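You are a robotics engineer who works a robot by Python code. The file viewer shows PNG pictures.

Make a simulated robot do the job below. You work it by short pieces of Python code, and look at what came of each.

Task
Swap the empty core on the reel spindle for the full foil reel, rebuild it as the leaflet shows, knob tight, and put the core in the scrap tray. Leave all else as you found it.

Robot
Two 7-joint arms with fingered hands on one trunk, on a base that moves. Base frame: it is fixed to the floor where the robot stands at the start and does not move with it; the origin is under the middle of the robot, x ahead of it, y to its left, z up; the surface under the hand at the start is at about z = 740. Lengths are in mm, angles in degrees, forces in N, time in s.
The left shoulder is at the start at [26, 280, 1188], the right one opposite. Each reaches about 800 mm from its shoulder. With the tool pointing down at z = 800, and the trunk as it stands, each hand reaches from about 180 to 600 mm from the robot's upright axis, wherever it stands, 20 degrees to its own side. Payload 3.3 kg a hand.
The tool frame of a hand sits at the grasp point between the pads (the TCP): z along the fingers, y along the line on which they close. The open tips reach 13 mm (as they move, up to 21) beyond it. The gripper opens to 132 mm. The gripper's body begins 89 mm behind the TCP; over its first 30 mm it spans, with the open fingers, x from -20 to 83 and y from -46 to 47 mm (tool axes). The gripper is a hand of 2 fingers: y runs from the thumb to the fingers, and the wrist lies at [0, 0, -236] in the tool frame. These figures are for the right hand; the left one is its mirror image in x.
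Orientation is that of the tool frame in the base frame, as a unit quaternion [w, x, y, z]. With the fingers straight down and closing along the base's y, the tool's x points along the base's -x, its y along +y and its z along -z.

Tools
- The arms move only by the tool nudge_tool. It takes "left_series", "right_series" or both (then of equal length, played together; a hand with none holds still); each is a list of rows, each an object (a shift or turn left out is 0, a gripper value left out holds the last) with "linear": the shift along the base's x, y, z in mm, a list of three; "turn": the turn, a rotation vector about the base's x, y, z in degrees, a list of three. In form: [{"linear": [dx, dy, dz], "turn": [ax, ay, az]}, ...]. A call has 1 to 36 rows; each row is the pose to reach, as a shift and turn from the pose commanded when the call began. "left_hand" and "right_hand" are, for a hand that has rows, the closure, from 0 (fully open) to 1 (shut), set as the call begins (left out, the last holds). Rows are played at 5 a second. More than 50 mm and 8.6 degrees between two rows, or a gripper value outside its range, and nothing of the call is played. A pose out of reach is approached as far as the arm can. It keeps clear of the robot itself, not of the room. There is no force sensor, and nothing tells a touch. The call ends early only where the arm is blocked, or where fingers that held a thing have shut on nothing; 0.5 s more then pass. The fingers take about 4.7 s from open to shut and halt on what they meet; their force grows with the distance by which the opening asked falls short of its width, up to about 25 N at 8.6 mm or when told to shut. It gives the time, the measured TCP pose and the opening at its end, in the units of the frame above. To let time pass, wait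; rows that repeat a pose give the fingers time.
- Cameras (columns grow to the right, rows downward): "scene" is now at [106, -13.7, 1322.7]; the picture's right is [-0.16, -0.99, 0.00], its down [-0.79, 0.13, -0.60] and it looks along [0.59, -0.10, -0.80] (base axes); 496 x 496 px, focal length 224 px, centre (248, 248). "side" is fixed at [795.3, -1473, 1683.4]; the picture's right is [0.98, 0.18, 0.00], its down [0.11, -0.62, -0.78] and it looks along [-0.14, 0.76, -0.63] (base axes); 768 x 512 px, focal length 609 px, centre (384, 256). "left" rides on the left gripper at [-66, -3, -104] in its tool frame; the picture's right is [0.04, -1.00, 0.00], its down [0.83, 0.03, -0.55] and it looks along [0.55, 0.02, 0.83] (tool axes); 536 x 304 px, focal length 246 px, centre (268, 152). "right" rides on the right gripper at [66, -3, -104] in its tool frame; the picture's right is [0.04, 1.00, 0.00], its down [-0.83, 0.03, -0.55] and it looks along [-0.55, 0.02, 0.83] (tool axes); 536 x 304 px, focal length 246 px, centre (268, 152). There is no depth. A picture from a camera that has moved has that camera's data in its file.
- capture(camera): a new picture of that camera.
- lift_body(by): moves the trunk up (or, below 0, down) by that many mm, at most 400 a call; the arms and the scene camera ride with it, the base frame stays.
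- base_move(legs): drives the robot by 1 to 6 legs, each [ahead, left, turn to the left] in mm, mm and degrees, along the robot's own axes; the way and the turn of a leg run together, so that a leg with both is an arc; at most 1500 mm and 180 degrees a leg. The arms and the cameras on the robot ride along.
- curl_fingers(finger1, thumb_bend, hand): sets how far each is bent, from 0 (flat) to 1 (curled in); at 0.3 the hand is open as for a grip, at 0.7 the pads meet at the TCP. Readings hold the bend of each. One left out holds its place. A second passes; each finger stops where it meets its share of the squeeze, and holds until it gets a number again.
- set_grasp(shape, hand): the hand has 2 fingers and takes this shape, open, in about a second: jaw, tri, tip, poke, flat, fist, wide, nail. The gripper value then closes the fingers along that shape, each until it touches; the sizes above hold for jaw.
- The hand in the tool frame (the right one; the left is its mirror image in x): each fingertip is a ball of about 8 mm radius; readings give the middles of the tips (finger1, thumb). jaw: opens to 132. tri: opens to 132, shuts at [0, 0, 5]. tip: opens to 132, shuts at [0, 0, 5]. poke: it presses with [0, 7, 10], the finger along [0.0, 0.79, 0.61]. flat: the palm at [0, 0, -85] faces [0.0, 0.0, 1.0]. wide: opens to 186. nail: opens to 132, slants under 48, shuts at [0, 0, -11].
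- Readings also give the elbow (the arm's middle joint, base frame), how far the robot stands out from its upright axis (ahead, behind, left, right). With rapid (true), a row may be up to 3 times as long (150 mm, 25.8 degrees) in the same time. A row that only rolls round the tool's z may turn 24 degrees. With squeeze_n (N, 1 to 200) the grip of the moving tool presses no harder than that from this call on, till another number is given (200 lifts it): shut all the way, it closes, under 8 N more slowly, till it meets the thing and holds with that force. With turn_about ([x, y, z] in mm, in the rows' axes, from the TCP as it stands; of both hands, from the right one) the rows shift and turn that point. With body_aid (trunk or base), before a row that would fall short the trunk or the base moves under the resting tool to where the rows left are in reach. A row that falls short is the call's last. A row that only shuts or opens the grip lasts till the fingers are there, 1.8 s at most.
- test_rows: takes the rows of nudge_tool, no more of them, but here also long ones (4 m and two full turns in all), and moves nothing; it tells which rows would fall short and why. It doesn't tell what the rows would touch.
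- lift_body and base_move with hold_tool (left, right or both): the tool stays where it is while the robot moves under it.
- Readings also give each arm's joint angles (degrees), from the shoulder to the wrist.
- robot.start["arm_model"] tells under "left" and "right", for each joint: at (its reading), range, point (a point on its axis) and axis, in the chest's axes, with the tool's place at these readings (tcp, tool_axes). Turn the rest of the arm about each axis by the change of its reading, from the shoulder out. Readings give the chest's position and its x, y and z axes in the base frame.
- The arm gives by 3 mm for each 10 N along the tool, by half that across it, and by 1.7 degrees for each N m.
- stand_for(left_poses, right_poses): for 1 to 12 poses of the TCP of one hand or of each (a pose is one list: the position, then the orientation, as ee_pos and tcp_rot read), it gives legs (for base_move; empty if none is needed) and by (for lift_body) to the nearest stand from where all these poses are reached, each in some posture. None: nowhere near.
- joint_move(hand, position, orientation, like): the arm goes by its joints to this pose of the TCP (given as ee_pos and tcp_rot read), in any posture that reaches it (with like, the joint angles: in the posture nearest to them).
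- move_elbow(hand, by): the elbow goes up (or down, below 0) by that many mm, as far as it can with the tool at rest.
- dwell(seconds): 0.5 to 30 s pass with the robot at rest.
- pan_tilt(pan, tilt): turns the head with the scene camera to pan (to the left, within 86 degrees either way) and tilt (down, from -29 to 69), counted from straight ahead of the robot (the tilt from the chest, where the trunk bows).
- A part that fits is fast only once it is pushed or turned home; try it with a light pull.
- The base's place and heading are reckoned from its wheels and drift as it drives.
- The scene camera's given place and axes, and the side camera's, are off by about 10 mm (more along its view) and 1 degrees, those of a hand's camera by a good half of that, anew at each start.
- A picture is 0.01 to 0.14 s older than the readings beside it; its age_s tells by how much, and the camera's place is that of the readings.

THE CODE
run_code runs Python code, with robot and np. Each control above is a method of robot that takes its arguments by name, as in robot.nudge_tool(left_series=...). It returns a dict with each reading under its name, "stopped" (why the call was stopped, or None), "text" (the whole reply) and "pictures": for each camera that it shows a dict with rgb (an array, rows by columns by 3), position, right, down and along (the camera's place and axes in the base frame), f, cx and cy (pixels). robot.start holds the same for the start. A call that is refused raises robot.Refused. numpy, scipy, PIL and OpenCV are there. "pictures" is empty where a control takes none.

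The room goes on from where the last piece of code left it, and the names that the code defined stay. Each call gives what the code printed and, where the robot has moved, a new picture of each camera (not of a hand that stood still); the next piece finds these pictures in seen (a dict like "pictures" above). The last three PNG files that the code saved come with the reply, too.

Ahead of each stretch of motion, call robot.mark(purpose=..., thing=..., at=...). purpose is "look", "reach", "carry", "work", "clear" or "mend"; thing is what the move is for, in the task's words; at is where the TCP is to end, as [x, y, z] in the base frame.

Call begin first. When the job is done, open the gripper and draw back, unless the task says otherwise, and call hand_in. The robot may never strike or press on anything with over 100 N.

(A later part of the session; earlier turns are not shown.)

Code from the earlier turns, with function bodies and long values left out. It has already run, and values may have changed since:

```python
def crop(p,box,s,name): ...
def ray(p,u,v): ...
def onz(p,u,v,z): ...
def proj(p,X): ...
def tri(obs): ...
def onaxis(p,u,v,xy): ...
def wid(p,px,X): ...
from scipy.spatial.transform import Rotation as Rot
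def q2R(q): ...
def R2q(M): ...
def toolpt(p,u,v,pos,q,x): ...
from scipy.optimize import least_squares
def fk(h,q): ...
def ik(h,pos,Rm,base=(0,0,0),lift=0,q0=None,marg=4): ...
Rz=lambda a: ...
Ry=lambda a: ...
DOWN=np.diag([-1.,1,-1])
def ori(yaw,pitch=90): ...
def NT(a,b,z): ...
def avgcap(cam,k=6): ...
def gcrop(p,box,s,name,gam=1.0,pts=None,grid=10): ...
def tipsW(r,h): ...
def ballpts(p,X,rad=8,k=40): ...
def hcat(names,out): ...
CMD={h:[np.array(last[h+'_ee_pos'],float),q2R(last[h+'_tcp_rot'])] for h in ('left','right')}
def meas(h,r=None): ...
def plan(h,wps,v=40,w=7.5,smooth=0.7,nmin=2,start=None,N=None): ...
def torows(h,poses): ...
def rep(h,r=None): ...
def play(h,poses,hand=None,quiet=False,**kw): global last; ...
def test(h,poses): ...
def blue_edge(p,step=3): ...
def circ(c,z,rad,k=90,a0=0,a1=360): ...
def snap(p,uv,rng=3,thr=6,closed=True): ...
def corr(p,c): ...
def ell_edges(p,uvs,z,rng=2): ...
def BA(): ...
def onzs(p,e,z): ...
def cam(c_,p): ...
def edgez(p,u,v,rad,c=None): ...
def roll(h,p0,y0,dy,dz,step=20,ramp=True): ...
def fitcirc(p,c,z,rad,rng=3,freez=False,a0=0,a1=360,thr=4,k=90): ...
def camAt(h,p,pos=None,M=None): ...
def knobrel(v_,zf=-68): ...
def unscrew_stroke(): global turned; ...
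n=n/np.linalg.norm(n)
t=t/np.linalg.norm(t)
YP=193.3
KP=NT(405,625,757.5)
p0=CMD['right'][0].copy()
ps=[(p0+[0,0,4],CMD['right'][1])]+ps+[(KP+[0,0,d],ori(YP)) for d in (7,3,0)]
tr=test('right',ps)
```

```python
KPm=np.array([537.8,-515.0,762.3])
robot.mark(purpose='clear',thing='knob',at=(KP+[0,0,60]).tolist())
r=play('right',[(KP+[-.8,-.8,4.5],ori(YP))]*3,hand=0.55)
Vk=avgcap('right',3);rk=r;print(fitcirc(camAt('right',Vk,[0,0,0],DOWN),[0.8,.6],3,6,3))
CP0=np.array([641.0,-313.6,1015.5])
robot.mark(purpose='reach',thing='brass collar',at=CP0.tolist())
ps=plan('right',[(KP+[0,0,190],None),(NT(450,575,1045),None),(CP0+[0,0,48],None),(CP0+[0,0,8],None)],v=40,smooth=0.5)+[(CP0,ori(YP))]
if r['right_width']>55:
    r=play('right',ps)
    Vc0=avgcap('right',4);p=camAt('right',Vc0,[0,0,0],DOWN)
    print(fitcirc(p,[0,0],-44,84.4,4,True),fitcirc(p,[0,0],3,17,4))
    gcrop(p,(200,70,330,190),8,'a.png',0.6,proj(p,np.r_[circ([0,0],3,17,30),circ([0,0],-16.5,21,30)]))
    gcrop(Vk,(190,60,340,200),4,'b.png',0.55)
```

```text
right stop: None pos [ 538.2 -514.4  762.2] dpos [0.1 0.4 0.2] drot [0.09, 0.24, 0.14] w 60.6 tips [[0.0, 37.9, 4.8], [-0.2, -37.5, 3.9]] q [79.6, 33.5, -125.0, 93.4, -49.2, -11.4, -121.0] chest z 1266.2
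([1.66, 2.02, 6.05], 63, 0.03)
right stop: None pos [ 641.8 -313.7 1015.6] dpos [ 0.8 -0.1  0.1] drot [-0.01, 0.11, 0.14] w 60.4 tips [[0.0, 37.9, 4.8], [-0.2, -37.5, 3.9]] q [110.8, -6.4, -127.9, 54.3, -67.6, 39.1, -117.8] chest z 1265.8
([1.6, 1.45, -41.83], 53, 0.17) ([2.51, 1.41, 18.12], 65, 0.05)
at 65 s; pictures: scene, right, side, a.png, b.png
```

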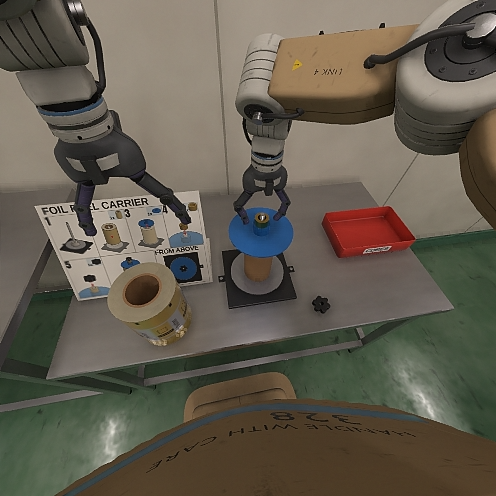

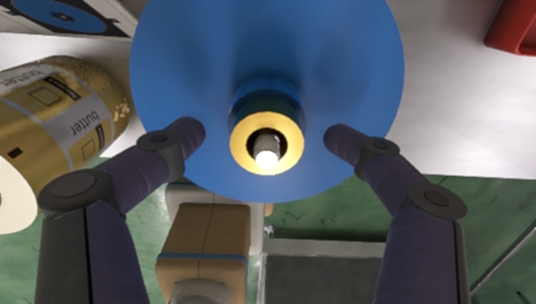

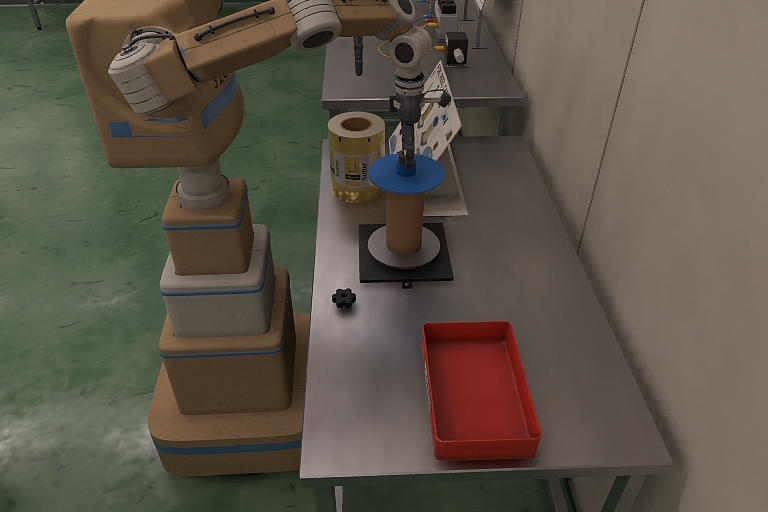

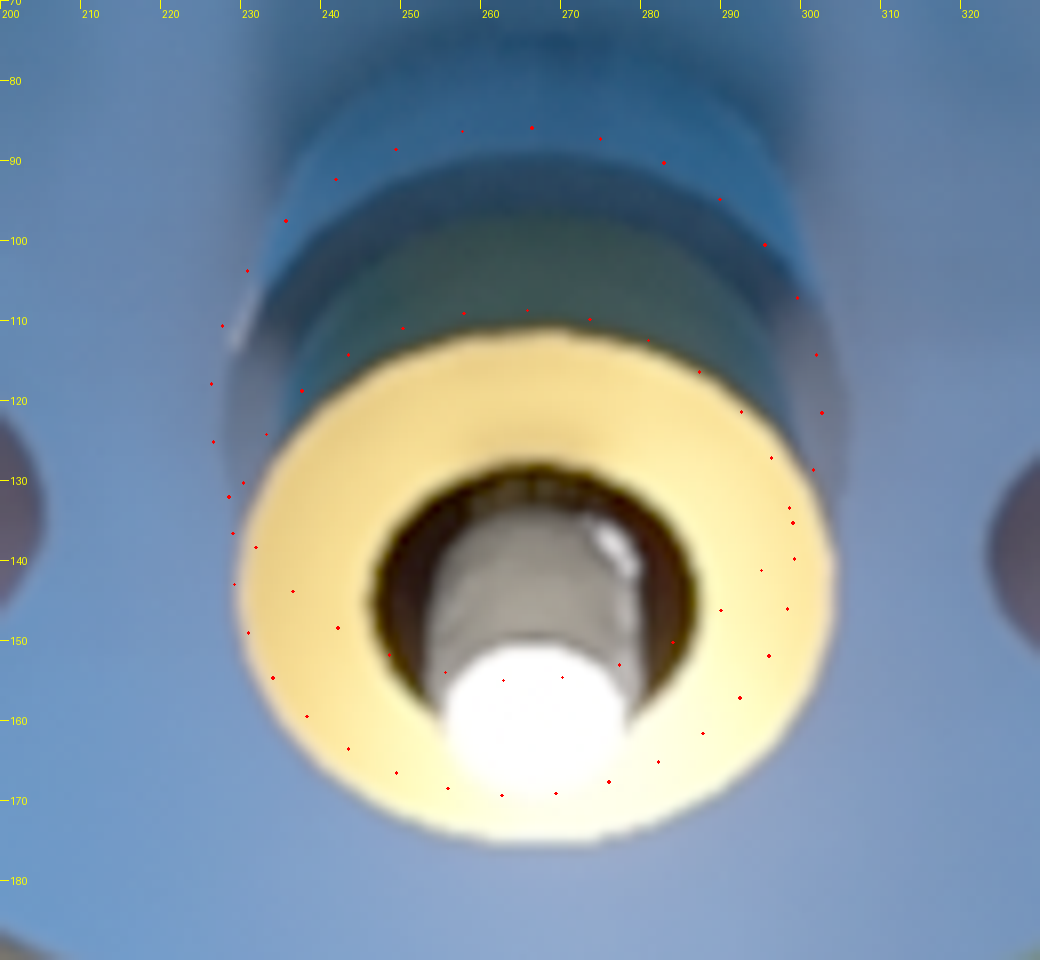

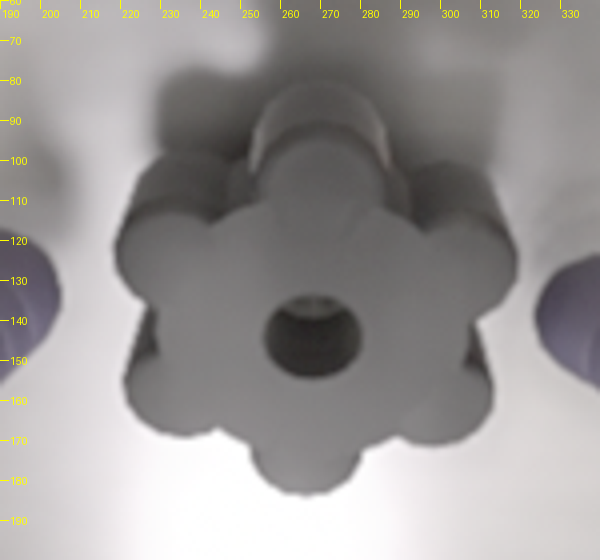

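```python
p=camAt('right',Vc0,[0,0,0],DOWN);c_=np.array([1.5,1.43])
print('collar top',onaxis(p,*proj(p,[2.51,1.41,3]),c_),'bottom',edgez(p,268,96.8,17.8,c_),'top',edgez(p,268,111.2,17.8,c_),'hub top',edgez(p,268,89,21.2,c_),'stud top',onaxis(p,266.8,160.3,c_), fitcirc(p,c_,5,10,2))
CPg=CP0+[-0.9,-1.1,1.0]
robot.mark(purpose='reach',thing='brass collar',at=CPg.tolist())
r=play('right',[(CPg,ori(YP))]*5,hand=1.0)
Vc1=avgcap('right',3);p=camAt('right',Vc1,[0,0,0],DOWN)
print(fitcirc(p,[0,0],-43,84.4,4,True),fitcirc(p,[0.5,0.5],4,17.8,4))
CPk=NT(490,660,759.0)
if 30<r['right_width']<38:
    robot.mark(purpose='carry',thing='brass collar',at=CPk.tolist())
    ps=[(CPg+[0,0,d],ori(YP)) for d in (4,14,30)]
    ps+=plan('right',[(CPg+[0,0,58],None),(NT(505,620,1050),None),(CPk+[0,0,190],None),(CPk+[0,0,14],None)],v=38,smooth=0.4,start=ps[-1])+[(CPk+[0,0,d],ori(YP)) for d in (7,3,0)]
    r=play('right',ps)
    Vc2=avgcap('right',3);p=camAt('right',Vc2,[0,0,0],DOWN);print(fitcirc(p,[0.5,0.5],4,17.8,4))
    gcrop(Vc1,(200,70,330,190),4,'/tmp/t0.jpg',0.6);gcrop(Vc2,(200,70,330,190),4,'/tmp/t1.jpg',0.6);hcat(['/tmp/t0.jpg','/tmp/t1.jpg'],'a.png')
```

```text
collar top [1.5 1.4 4.6] bottom [-16.3   1.  -14. ] top [-16.3   1.    3.9] hub top [-19.7   0.8 -15.9] stud top [ 1.5  1.4 16.7] ([1.46, 1.39, 9.98], 76, 0.06)
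right stop: None pos [ 641.3 -314.6 1016.8] dpos [1.2 0.1 0.3] drot [-0.03, 0.23, 0.14] w 33.0 tips [[0.3, 24.8, 5.7], [-0.7, -25.0, 4.0]] q [111.1, -5.8, -127.4, 55.4, -67.8, 38.7, -117.5] chest z 1265.8
([-0.2, 0.02, -43.01], 55, 0.14) ([-0.43, -0.08, 17.85], 90, 0.06)
right stop: None pos [ 630.  -531.6  758.1] dpos [ 0.3 -3.2 -0.9] drot [0.09, 0.24, 0.14] w 31.4 tips [[-0.1, 21.4, 5.8], [-0.3, -22.7, 4.6]] q [78.9, 27.1, -125.7, 65.5, -48.1, 5.9, -135.5] chest z 1266.1
([-1.59, -0.23, 17.61], 68, 0.08)
at 71 s; pictures: scene, right, side, a.png
```

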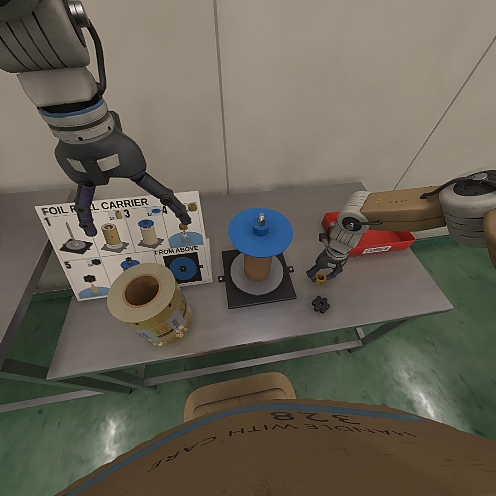

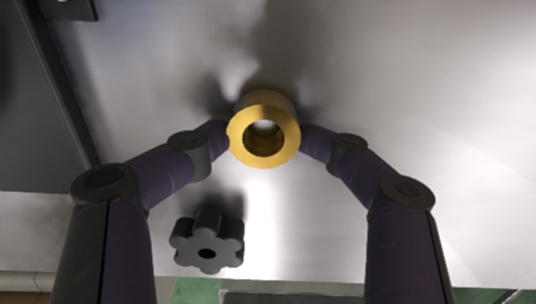

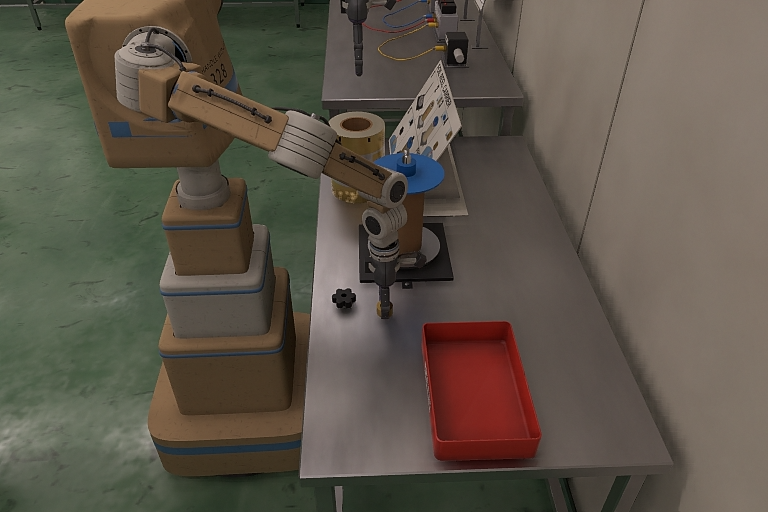

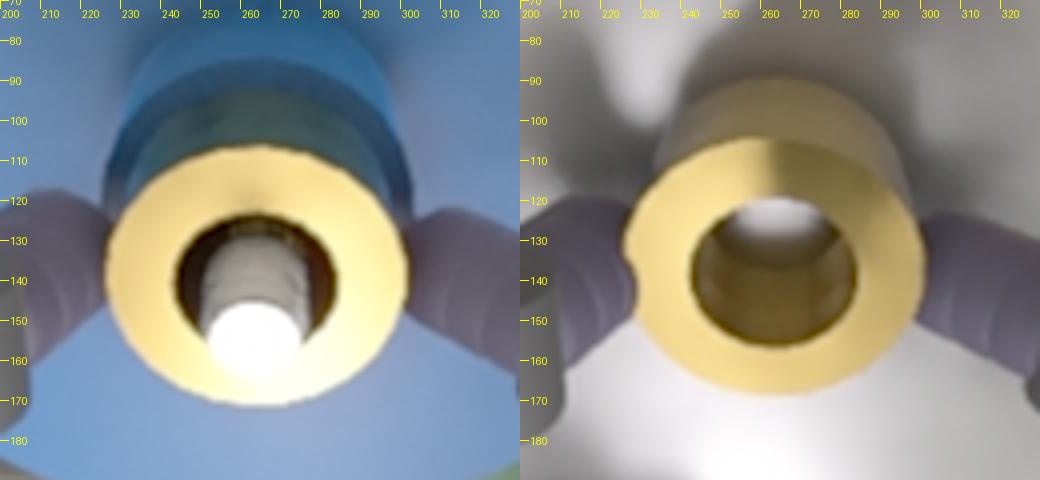

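```python
pm,Mm=meas('right');p=camAt('right',Vc2,pm,CMD['right'][1]);print(proj(p,[537.8,-516.5,766.6]),fitcirc(p,[537.8,-516.5],766.6,6,4))
r=play('right',[(CPk+[0,0,-2],ori(YP))])
Vc3=avgcap('right',3);p=camAt('right',Vc3,[0,0,0],DOWN);print(fitcirc(p,[-1,0],4,17.8,4))
p=camAt('right',Vc3,pm+[0,0,-2],CMD['right'][1]);print(fitcirc(p,[537.8,-516.5],766.6,6,4))
gcrop(Vc2,(160,70,330,280),3.3,'/tmp/t0.jpg',0.6);gcrop(Vc3,(160,70,330,280),3.3,'/tmp/t1.jpg',0.6);hcat(['/tmp/t0.jpg','/tmp/t1.jpg'],'a.png')
```

```text
[203.2 256.9] ([541.78, -518.31, 5.46], 47, 0.17)
right stop: None pos [ 629.3 -530.3  758.6] dpos [-0.4 -1.9  1.6] drot [0.09, 0.24, 0.03] w 31.4 tips [[-0.1, 21.4, 5.8], [-0.3, -22.7, 4.6]] q [78.7, 26.9, -125.8, 64.9, -47.9, 6.2, -135.7] chest z 1266.2
([-1.75, -0.39, 17.7], 90, 0.09)
([542.64, -517.73, 5.31], 32, 0.17)
at 72 s; pictures: scene, side, a.png
```

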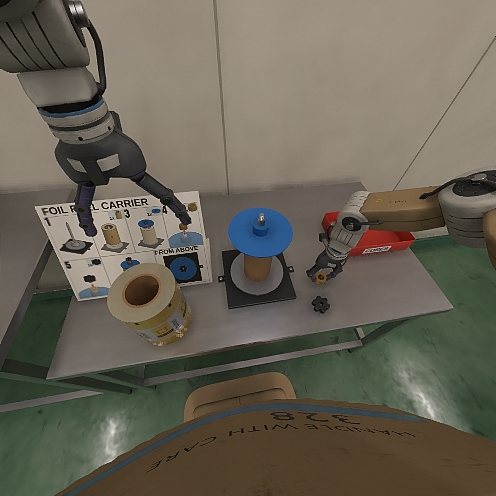

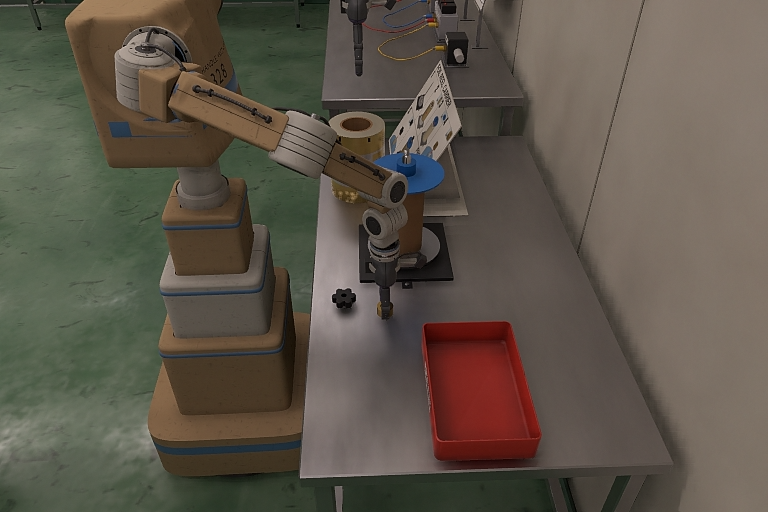

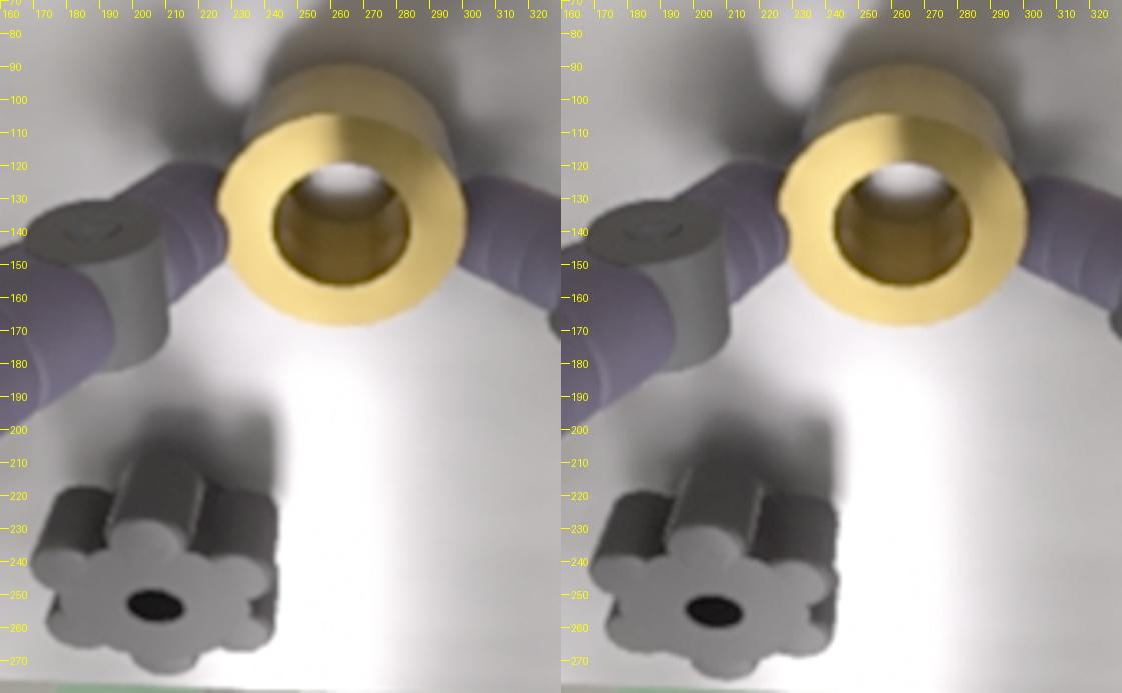

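```python
robot.mark(purpose='clear',thing='brass collar',at=(CPk+[0,0,60]).tolist())
r=play('right',[(CPk+[0,0,-1],ori(YP))]*3,hand=0.55)
Vc4=avgcap('right',3);print(fitcirc(camAt('right',Vc4,[0,0,0],DOWN),[-1,0],4,17.8,4))
FP0=np.array([640.3,-314.5,993.5])
robot.mark(purpose='reach',thing='blue flange',at=FP0.tolist())
ps=plan('right',[(CPk+[0,0,190],None),(NT(505,620,1055),None),(FP0+[0,0,72],None),(FP0+[0,0,8],None)],v=40,smooth=0.5)+[(FP0,ori(YP))]
if r['right_width']>50:
    r=play('right',ps)
    Vf0=avgcap('right',4);p=camAt('right',Vf0,[0,0,0],DOWN)
    print(fitcirc(p,[0,0],-20,84.4,4,True),fitcirc(p,[0,0],6,21.2,4))
    gcrop(p,(200,70,330,230),6,'a.png',0.6,proj(p,np.r_[circ([0,0],6,21.2,30),circ([0,0],38.5,5,20)]))
```

```text
right stop: None pos [ 630.8 -528.6  759.3] dpos [ 1.1 -0.2  1.3] drot [0.09, 0.24, 0.14] w 58.9 tips [[0.0, 38.1, 4.7], [-0.4, -39.3, 5.3]] q [78.9, 26.8, -125.7, 65.3, -48.2, 6.0, -135.4] chest z 1266.2
([-1.97, 0.6, 17.44], 90, 0.07)
right stop: None pos [ 641.8 -315.5  994.8] dpos [ 1.5 -1.   1.3] drot [-0.03, 0.23, 0.14] w 58.9 tips [[0.0, 38.1, 4.7], [-0.4, -39.3, 5.3]] q [108.2, -5.8, -128.0, 55.0, -65.8, 36.6, -116.7] chest z 1268.5
([1.25, 0.64, -21.7], 55, 0.12) ([0.4, 0.47, 21.32], 43, 0.09)
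at 78 s; pictures: scene, right, side, a.png
```

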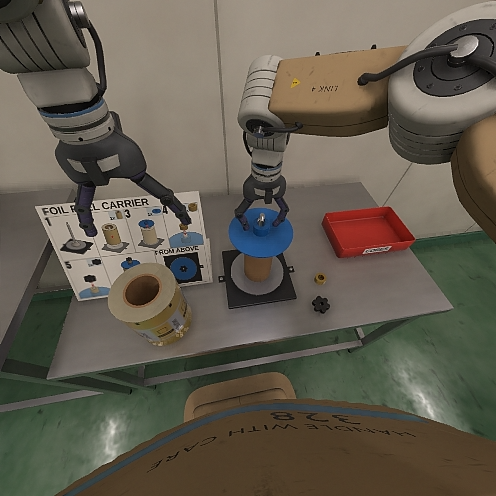

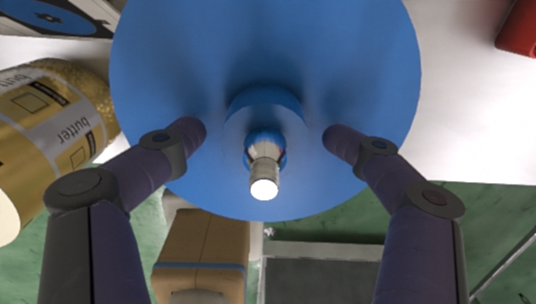

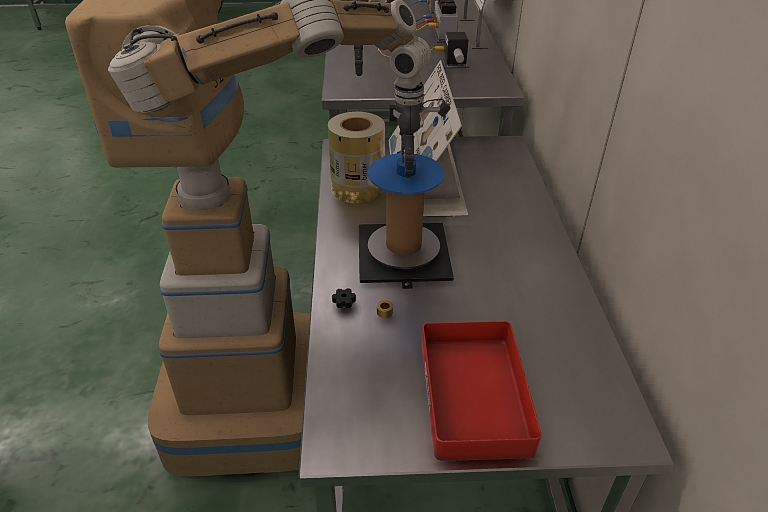

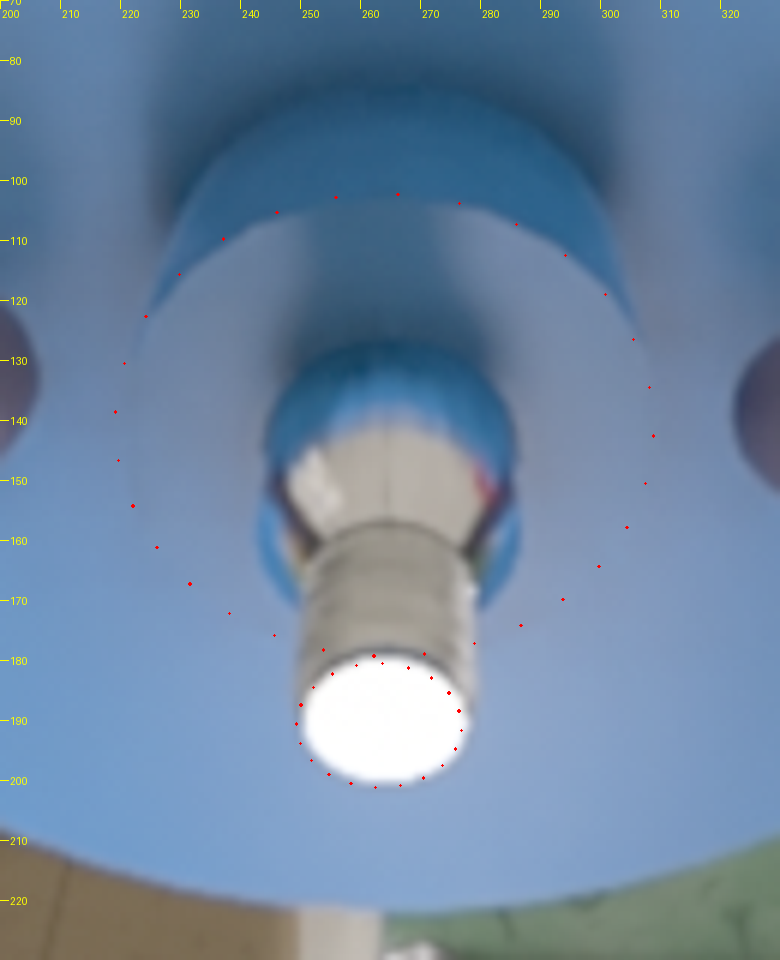

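```python
FPg=FP0+[-0.6,-0.3,-0.5]
r=play('right',[(FPg,ori(YP))]*6,hand=1.0)
Vf1=avgcap('right',3);print(fitcirc(camAt('right',Vf1,[0,0,0],DOWN),[0.5,0.5],-21,84.4,4,True))
FPk=NT(455,810,765)
if 36<r['right_width']<45:
    robot.mark(purpose='carry',thing='blue flange',at=FPk.tolist())
    r=play('right',[(FPg+[0,0,d],ori(YP)) for d in (3,10,22,38,56,76,96,110,116)])
    Vf2=avgcap('right',3);print(fitcirc(camAt('right',Vf2,[0,0,0],DOWN),[0.5,0.5],-21,84.4,4,True))
    gcrop(Vf2,(200,70,330,200),6,'a.png',0.6)
    D5=avgcap('side',4);gcrop(D5,(355,90,455,280),5,'b.png',0.6)
```

```text
right stop: None pos [ 639.8 -315.2  993.3] dpos [ 0.1 -0.4  0.3] drot [-0.03, 0.23, 0.14] w 37.7 tips [[0.2, 27.5, 4.9], [-0.7, -27.4, 5.3]] q [108.2, -5.5, -127.6, 55.8, -65.8, 36.0, -116.4] chest z 1268.5
([-0.74, 0.61, -20.67], 55, 0.09)
right stop: None pos [ 641.5 -315.4 1109.9] dpos [ 1.8 -0.6  0.9] drot [-0.03, 0.23, 0.14] w 37.1 tips [[0.2, 27.5, 4.9], [-0.8, -26.6, 4.3]] q [122.3, -10.8, -135.2, 49.4, -71.6, 56.0, -123.1] chest z 1268.5
([-0.99, 0.85, -20.48], 56, 0.12)
at 83 s; pictures: scene, right, side, a.png, b.png
```

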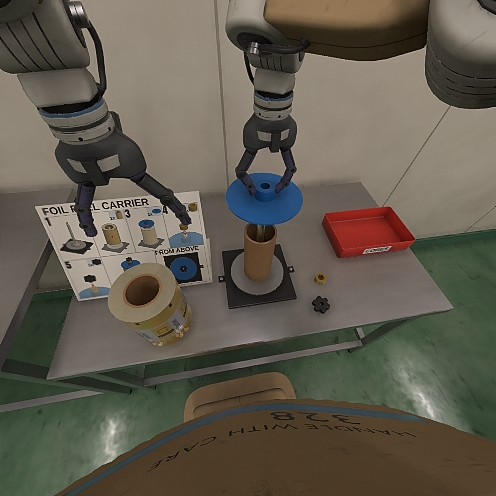

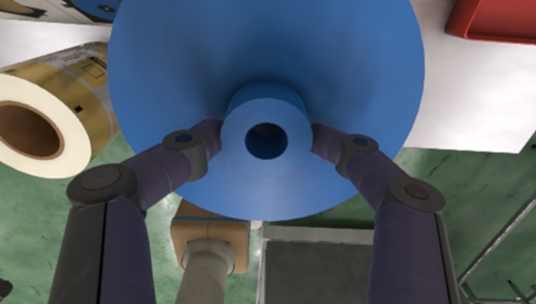

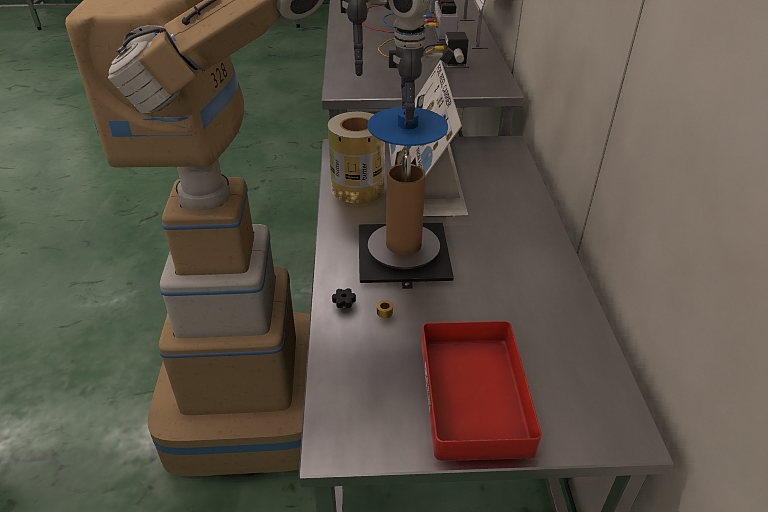

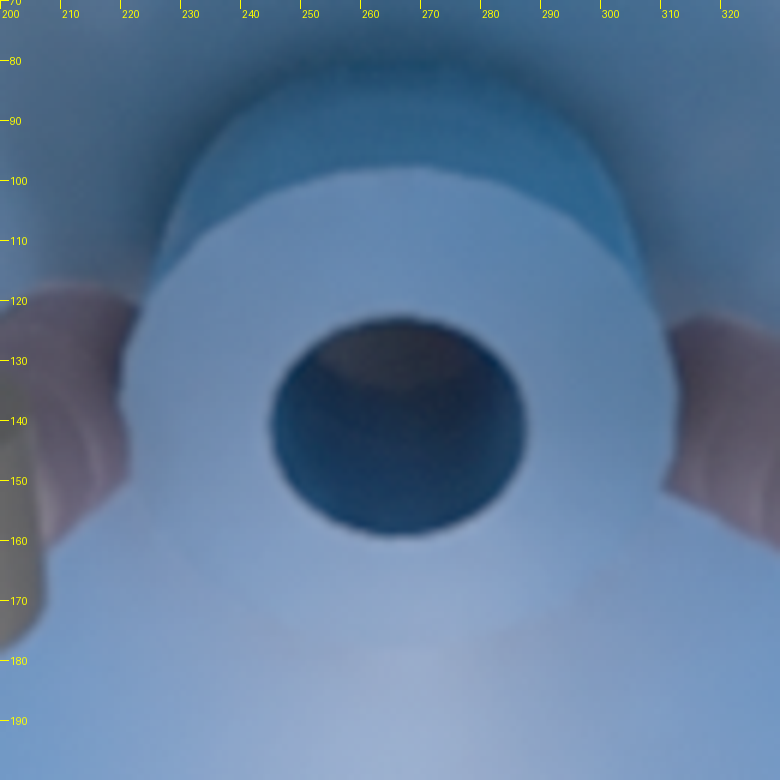

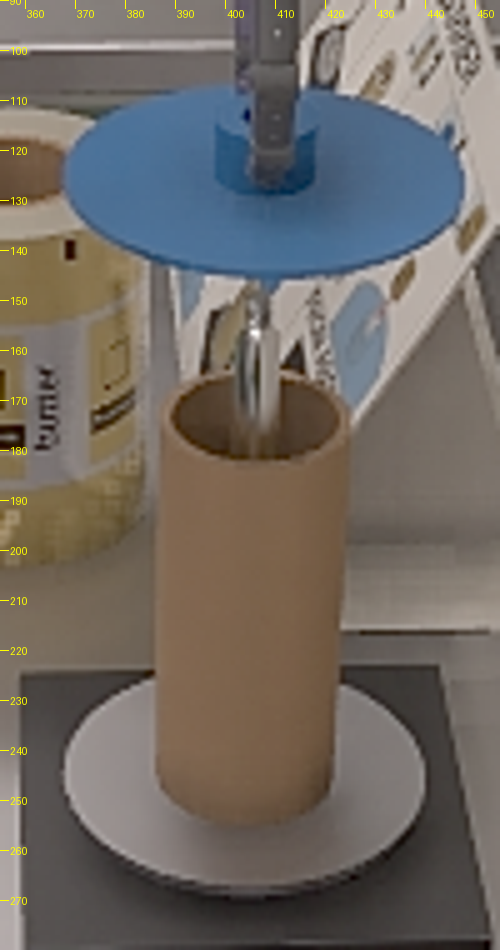

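```python
def fit3(p,circs,x0,rng=3,thr=3,it=2):
    # circs: list of (dz, radius); x = centre xyz, tilt about x, y (deg)
    x=np.array(x0,float)
    for i in range(it):
        M=Rot.from_rotvec(np.radians([x[3],x[4],0])).as_matrix()
        E=[snap(p,proj(p,x[:3]+circ([0,0],dz,rad,120)@M.T),rng if i==0 else 1.5,thr) for dz,rad in circs]
        def f(x):
            M=Rot.from_rotvec(np.radians([x[3],x[4],0])).as_matrix();q=dict(p);q.update(position=M.T@(p['position']-x[:3]),right=M.T@p['right'],down=M.T@p['down'],along=M.T@p['along'])
            return np.concatenate([np.linalg.norm(onzs(q,e,dz)[:,:2],axis=1)-rad for e,(dz,rad) in zip(E,circs) if len(e)])
        s=least_squares(f,x,loss='cauchy',f_scale=.3);x=s.x
    return np.round(x,2).tolist(),[len(e) for e in E],round(float(np.median(abs(s.fun))),2)
FC=[(0,84.4),(26,21.2),(26,10.0)]
H=lambda v_:camAt('right',v_,[0,0,0],DOWN)
for v_ in (Vf0,Vf1,Vf2): print(fit3(H(v_),FC,[0,.5,-21,0,0]))
FPk=NT(450,820,764.5)
robot.mark(purpose='carry',thing='blue flange',at=FPk.tolist())
ps=plan('right',[(NT(480,700,1095),None),(FPk+[0,0,150],None),(FPk+[0,0,26],None)],v=36,smooth=0.8)+[(FPk+[0,0,d],ori(YP)) for d in (19,14)]
tr=test('right',ps)
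if 'every row' in tr['text']:
    r=play('right',ps)
    Vf3=avgcap('right',3);print(fit3(H(Vf3),FC,[0,.5,-21,0,0]))
    D5=avgcap('side',4);u,v=proj(cam('side',D5),FPk).astype(int);gcrop(D5,(u-60,v-40,u+60,v+70),7,'a.png',0.7)
```

```text
([1.03, 0.54, -21.74, 0.16, -0.16], [76, 64, 93], 0.17)
([-0.96, 0.43, -20.6, 0.19, -0.11], [72, 84, 94], 0.2)
([-1.36, 0.97, -20.32, -0.12, -0.14], [73, 71, 120], 0.21)
every row is in reach
right fingertips at the last pose, as now bent (base frame): [[634.0, -720.0, 774.0], [622.0, -668.0, 775.0]]
right stop: None pos [ 627.  -696.1  788.5] dpos [-0.9 -2.8 10. ] drot [0.01, -0.11, -0.09] w 40.3 tips [[0.0, 28.0, 3.8], [-0.2, -23.9, 3.9]] q [83.3, 49.6, -128.3, 68.3, -46.8, 10.3, -155.0] chest z 1267.4
([-3.13, 2.18, -15.15, 0.4, 0.87], [51, 86, 120], 0.11)
at 88 s; pictures: scene, right, side, a.png
```

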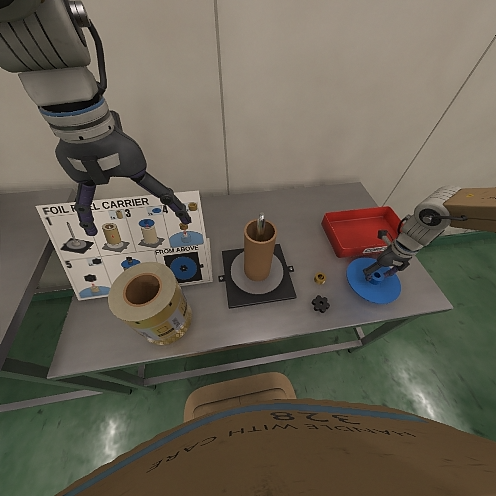

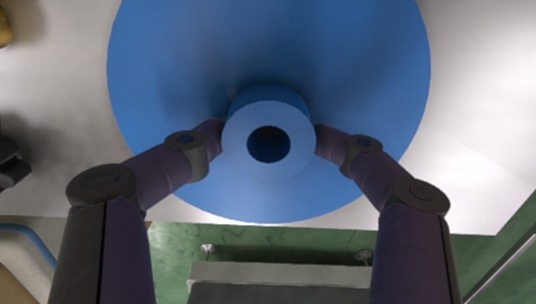

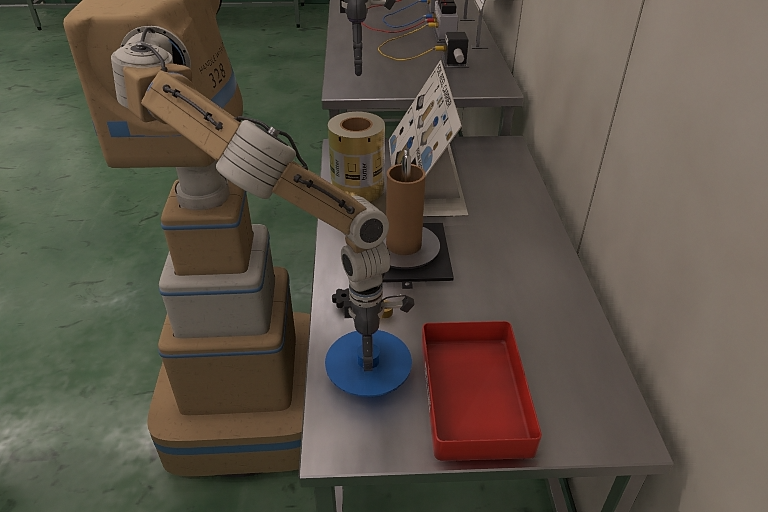

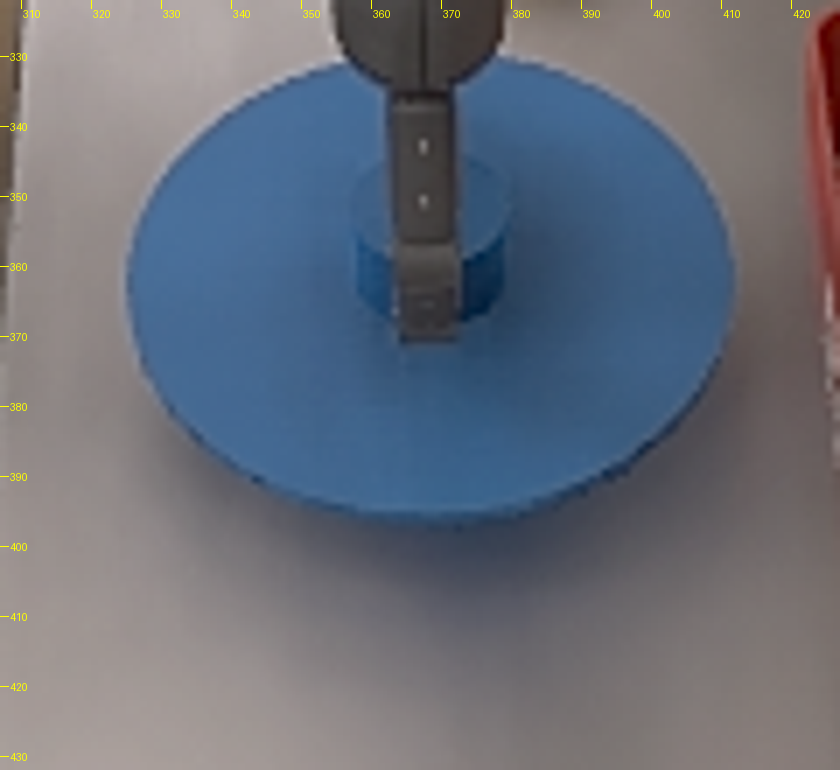

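```python
robot.mark(purpose='clear',thing='blue flange',at=(FPk+[0,0,90]).tolist())
FPr=FPk+[-0.5,-1.5,24]
r=play('right',[(FPr,ori(YP))])
r=play('right',[(FPr,ori(YP))]*3,hand=0.5)
Vf4=avgcap('right',3);print(fit3(H(Vf4),FC,[-3,2,-15,0,0]))
BASE=(138.8-3.5,-317.8+1,13.9)
def dirori(d,x):
    d=np.array(d,float);d/=np.linalg.norm(d);x=np.array(x,float);x=x-d*(x@d);x/=np.linalg.norm(x);return np.stack([x,np.cross(d,x),d],1)
Rt=lambda a:Rot.from_rotvec(t*np.radians(a)).as_matrix()
for lift in (80,0,-50,-100):
    print('lift',lift,'flange over',*ik('right',[641,-314,1100],ori(YP),BASE,lift,[122,-10,-135,49,-71,56,-123]))
    for pit in (20,35):
        for lean in (20,30):
            M=Rt(lean)@ori(103.4,90+pit)@Rz(180)
            for fl in (0,180):
                q,e=ik('right',NT(668,880,787),M@Rz(fl),BASE,lift,[80,30,-120,40,-40,10,0]);print(pit,lean,fl,q,round(e,1))
print(M[:,2]@n,M[:,2]@t)
for psi in (30,50,70):
    for fl in (180,0):
        for z in (875,1160): print(psi,fl,z,*ik('right',[641,-314,z],ori(13.4+psi,30)@Rz(fl),BASE,-50,[90,30,-110,100,-40,-20,0]))
```

```text
right stop: None pos [ 628.  -695.8  790.1] dpos [ 0.6 -1.   1.6] drot [0.21, 0.14, 0.14] w 39.7 tips [[0.0, 28.0, 3.8], [1.0, -24.7, 4.2]] q [84.0, 50.3, -128.2, 69.7, -47.3, 9.7, -154.9] chest z 1265.8
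right stop: None pos [ 627.1 -694.8  789.3] dpos [-0.3 -0.   0.8] drot [0.21, 0.14, 0.03] w 66.1 tips [[0.6, 40.8, 5.0], [-0.3, -41.7, 4.6]] q [83.9, 49.9, -128.2, 69.6, -47.3, 9.6, -154.6] chest z 1265.8
([-1.89, 2.41, -16.04, -0.66, 0.44], [43, 77, 120], 0.12)
lift 80 flange over [ 121.3  -11.6 -136.8   47.5  -70.2   56.3 -122.9] 0.0004299889715781669
20 20 0 [ 56.6  18.9  -8.2  11.6  -0.  -41.9  -3.3] 35.0
20 20 180 [  68.9   19.2 -143.    12.2  -28.9   16.7  -54.2] 42.5
20 30 0 [ 53.8  19.3  -6.6  11.6  -0.1 -31.6  -0.5] 16.6
20 30 180 [  65.7   20.1 -143.    11.6  -20.5   11.2  -48.5] 20.5
35 20 0 [ 56.2  16.4 -37.9  11.6  -0.  -44.5  22.7] 40.8
35 20 180 [  67.4   13.5 -143.    12.   -38.8    2.8  -53. ] 53.9
35 30 0 [ 54.3  17.1 -45.9  11.6  -0.  -37.1  36.1] 25.5
35 30 180 [  54.3   17.2  -46.    11.6   -0.1  -37.1 -143.8] 25.4
lift 0 flange over [ 131.3  -13.4 -143.    46.9  -70.6   68.3 -125.2] 13.857598144000127
20 20 0 [ 64.8  19.8  -8.4  11.6  -0.1 -51.6  -6.6] 6.3
20 20 180 [  78.2   19.4 -143.    13.2  -38.2   21.6  -60.1] 18.3
20 30 0 [ 69.2  32.3 -74.3  25.1 -39.2 -23.3  74.1] 0.0
20 30 180 [  83.4   27.2 -143.    33.5  -28.8    5.7  -51.3] 0.0
35 20 0 [ 63.7  16.4 -34.7  11.6  -0.1 -52.8  15.9] 9.4
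35 20 180 [  75.9   13.1 -143.    12.7  -47.2    6.4  -57.7] 27.4
35 30 0 [ 66.1  24.8 -71.7  22.5 -29.7 -42.4  70.8] 0.0
35 30 180 [  73.4   13.4 -142.    12.1  -41.5    0.9  -51.5] 4.7
lift -50 flange over [ 137.8  -12.1 -143.    49.8  -70.    71.2 -124.6] 30.75275525104535
20 20 0 [ 75.1  23.7 -29.8   6.  -27.4 -49.9  23. ] 0.0
20 20 180 [  84.4   19.5 -143.    14.2  -44.4   24.   -64.1] 9.1
20 30 0 [ 74.8  38.7 -77.1  38.2 -48.2 -27.2  82.4] 0.0
20 30 180 [  94.1   31.6 -143.    46.   -33.9    2.2  -52.3] 0.0
35 20 0 [ 73.9  17.7 -51.3   6.4 -24.6 -51.7  39.8] 0.0
35 20 180 [  81.6   12.9 -143.    13.4  -52.5    8.5  -61. ] 16.1
35 30 0 [ 72.2  31.6 -76.3  36.3 -44.1 -46.4  83.8] 0.0
35 30 180 [  87.4   19.9 -143.    34.7  -46.2   -5.8  -47.1] 0.0
lift -100 flange over [ 143.9  -10.7 -143.    52.2  -68.8   73.7 -123.4] 50.64993744392847
20 20 0 [ 82.8  25.5 -41.8   6.  -43.9 -48.3  38.7] 0.0
20 20 180 [  90.8   19.7 -143.    15.4  -50.5   25.8  -68.2] 4.2
20 30 0 [ 82.   41.4 -80.2  43.7 -56.2 -27.4  87.8] 0.0
20 30 180 [ 102.6   33.8 -143.    52.4  -39.1    2.1  -53.6] 0.0
35 20 0 [ 82.5  18.5 -66.3   6.  -45.2 -46.8  59. ] 0.0
35 20 180 [  87.5   12.8 -143.    14.1  -57.7   10.4  -64.5] 8.8
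35 30 0 [ 79.3  34.2 -79.4  42.  -55.4 -46.6  91.7] 0.0
35 30 180 [  96.9   23.1 -143.    45.1  -50.6   -7.5  -46.6] 0.0
0.4094800335883567 0.5735764256418626
30 180 875 [ 105.5   30.5 -143.   120.5   12.1  -48.  -160.3] 0.0161035938326798
30 180 1160 [ 136.1   38.8 -100.4  119.1  -53.5  -10.7 -122.4] 0.004902476664837399
30 0 875 [  79.4   44.7 -105.2  120.5   -7.1  -47.8    3.8] 0.0030443578294858608
30 0 1160 [127.6  39.4 -88.3 118.5 -62.2 -12.6  55.6] 0.0033684511092505814
50 180 875 [ 108.8   35.8 -143.   110.6   10.4  -15.9 -168. ] 21.89619669492216
50 180 1160 [ 131.4   47.6 -103.2  110.4  -37.7    8.5 -149.8] 0.005420603601426507
50 0 875 [  80.9   50.7 -103.8  111.3   -9.4  -15.3   -7.8] 0.0017450515653150006
50 0 1160 [119.6  48.1 -85.4 109.4 -49.3   6.   26.4] 0.0015158978621260658
70 180 875 [ 103.9   31.3 -143.    84.1   17.5   23.9 -168. ] 51.21209519783655
70 180 1160 [ 140.2   41.3 -131.3   95.1   -6.6   36.7 -158.2] 0.004331564476758545
70 0 875 [  83.    47.9 -102.8   94.5  -15.5   16.2  -18.5] 0.0019571892787396904
70 0 1160 [116.3  46.  -87.3  91.8 -45.5  31.3   3.2] 0.0020332089747301485
at 91 s; pictures: scene, right, side
```

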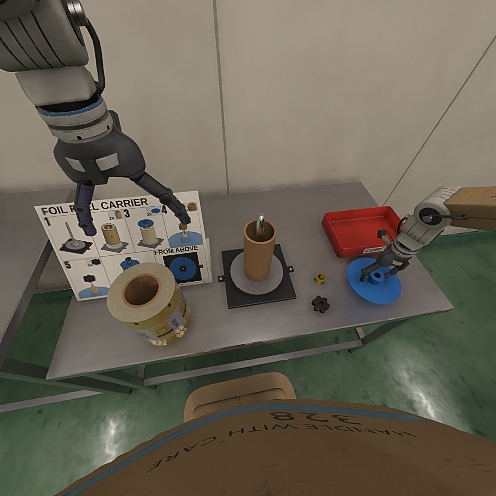

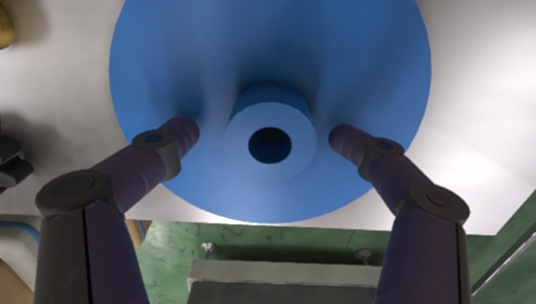

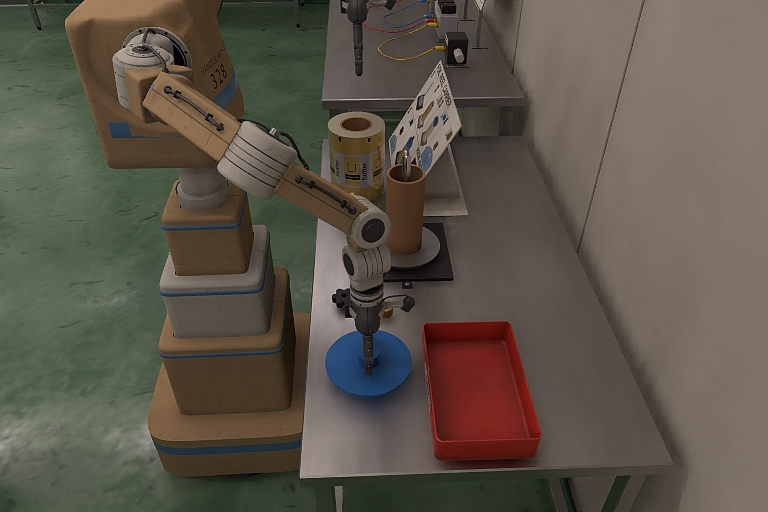

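```python
AXW=np.array([640.8,-314.5,0.])
YC=63.4;PC=22
hd=np.array([np.cos(np.radians(YC)),np.sin(np.radians(YC)),0])
CG=AXW-2.7*hd+[0,0,875]
wp=[(FPr+[0,0,55],ori(YP-4,89)),(NT(455,750,880),ori(155,76)),(NT(460,660,895),ori(112,52)),(CG-hd*125+[0,0,14],ori(YC+3,PC+2)),(CG-hd*60+[0,0,3],ori(YC,PC)),(CG,None)]
ps=plan('right',wp,v=30,w=7.5,smooth=0.8);print(len(ps))
tr=test('right',ps)
if 'every row' in tr['text']:
    robot.mark(purpose='reach',thing='empty core',at=CG.tolist())
    r=play('right',ps,hand=0.12)
    Vo0=avgcap('right',3);p=camAt('right',Vo0,*meas('right'))
    gcrop(p,(100,0,440,304),3,'a.png',0.7,proj(p,np.r_[circ(AXW,875,42,60),circ(AXW,969,42,60),circ(AXW,845,42,60)]))
```

```text
27
every row is in reach
right fingertips at the last pose, as now bent (base frame): [[605.0, -294.0, 873.0], [680.0, -332.0, 873.0]]
right stop: None pos [ 638.7 -315.6  876.4] dpos [-0.9  1.3  1.4] drot [0.1, 0.01, 0.1] w 116.0 tips [[-0.3, 66.3, 5.3], [0.4, -67.3, 4.7]] q [33.4, 41.3, -68.5, 89.0, -3.7, 0.3, -42.7] chest z 1268.9
at 96 s; pictures: scene, right, side, a.png
```

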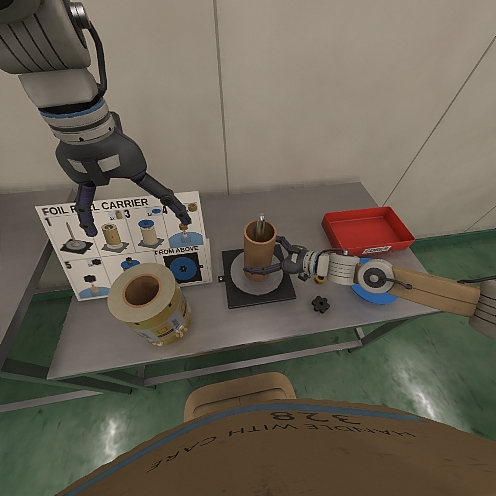

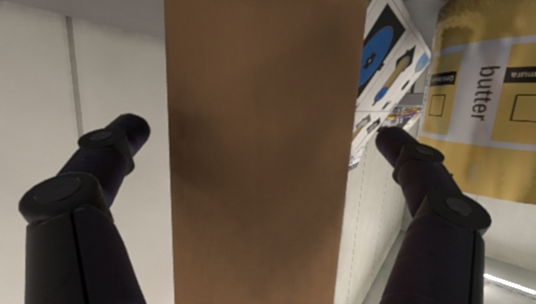

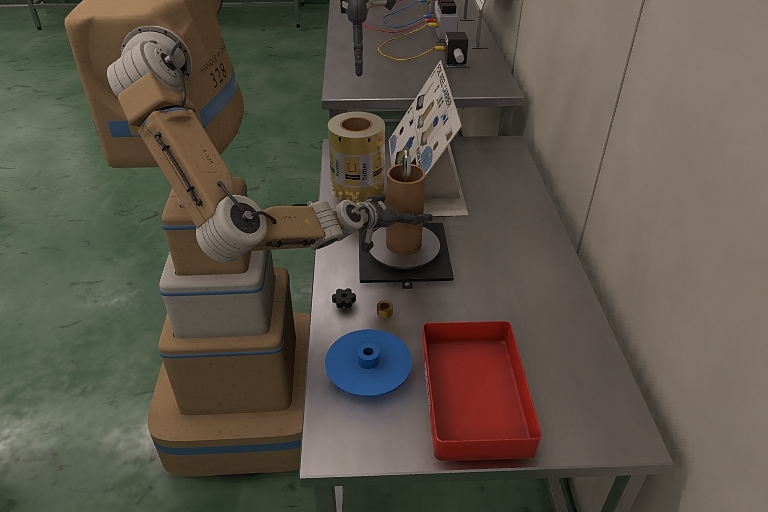

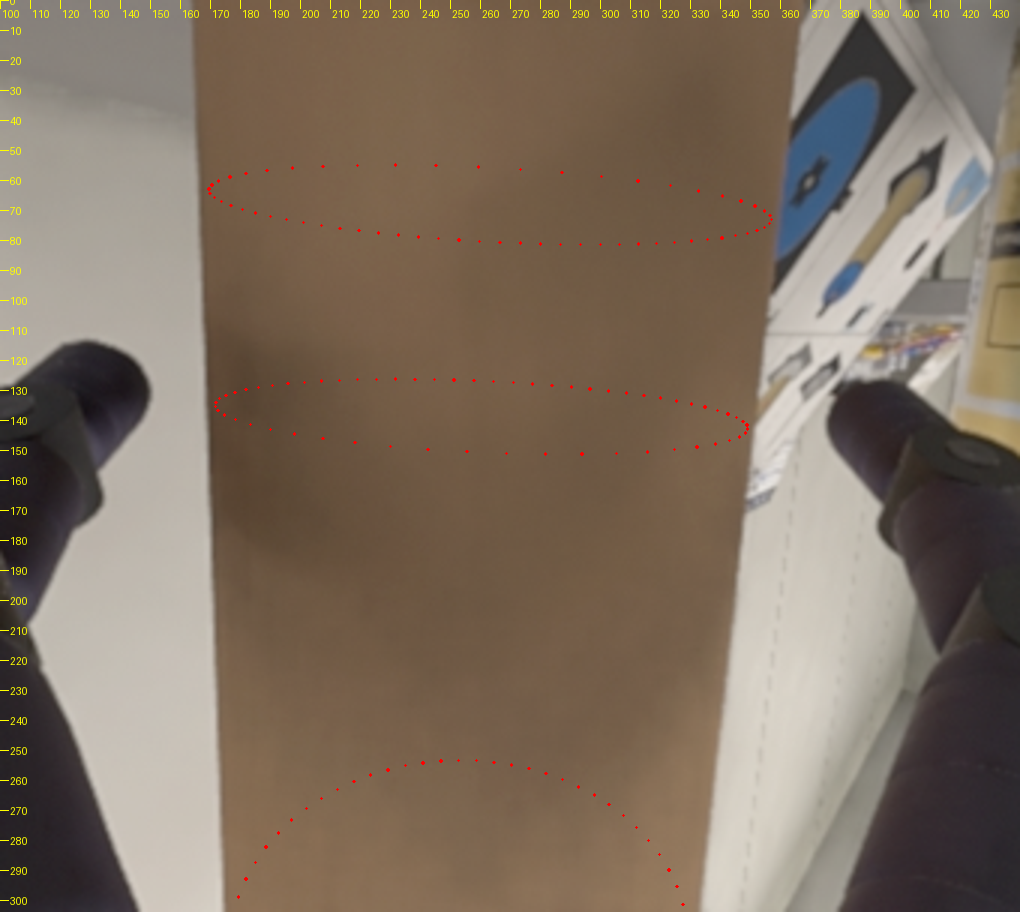

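```python
MC=ori(YC,PC)
r=play('right',[(CG,MC)],hand=1.0)
Vo1=avgcap('right',2)
if 76<r['right_width']<92:
    robot.mark(purpose='carry',thing='empty core',at=NT(668,880,787).tolist())
    ps=[(CG+[0,0,d],MC) for d in (3,10,22,40)];ps+=plan('right',[(CG+[0,0,290],None)],v=34,start=ps[-1])[1:]
    tr=test('right',ps)
    if 'every row' in tr['text']: r=play('right',ps)
    D6=avgcap('side',6);gcrop(D6,(355,30,455,290),4,'a.png',0.7);gcrop(D6,(360,205,450,275),11,'b.png',0.7)
    S6=avgcap('scene',6);gcrop(S6,(215,200,305,310),9,'c.png',0.7)
```

```text
right stop: None pos [ 638.4 -315.6  876. ] dpos [-1.2  1.3  1. ] drot [0.07, -0.01, -0.03] w 74.8 tips [[-0.5, 43.9, 5.9], [-0.1, -50.6, 4.1]] q [33.3, 41.3, -68.5, 89.1, -3.7, 0.2, -42.7] chest z 1268.9
at 99 s; pictures: scene, right, side
```

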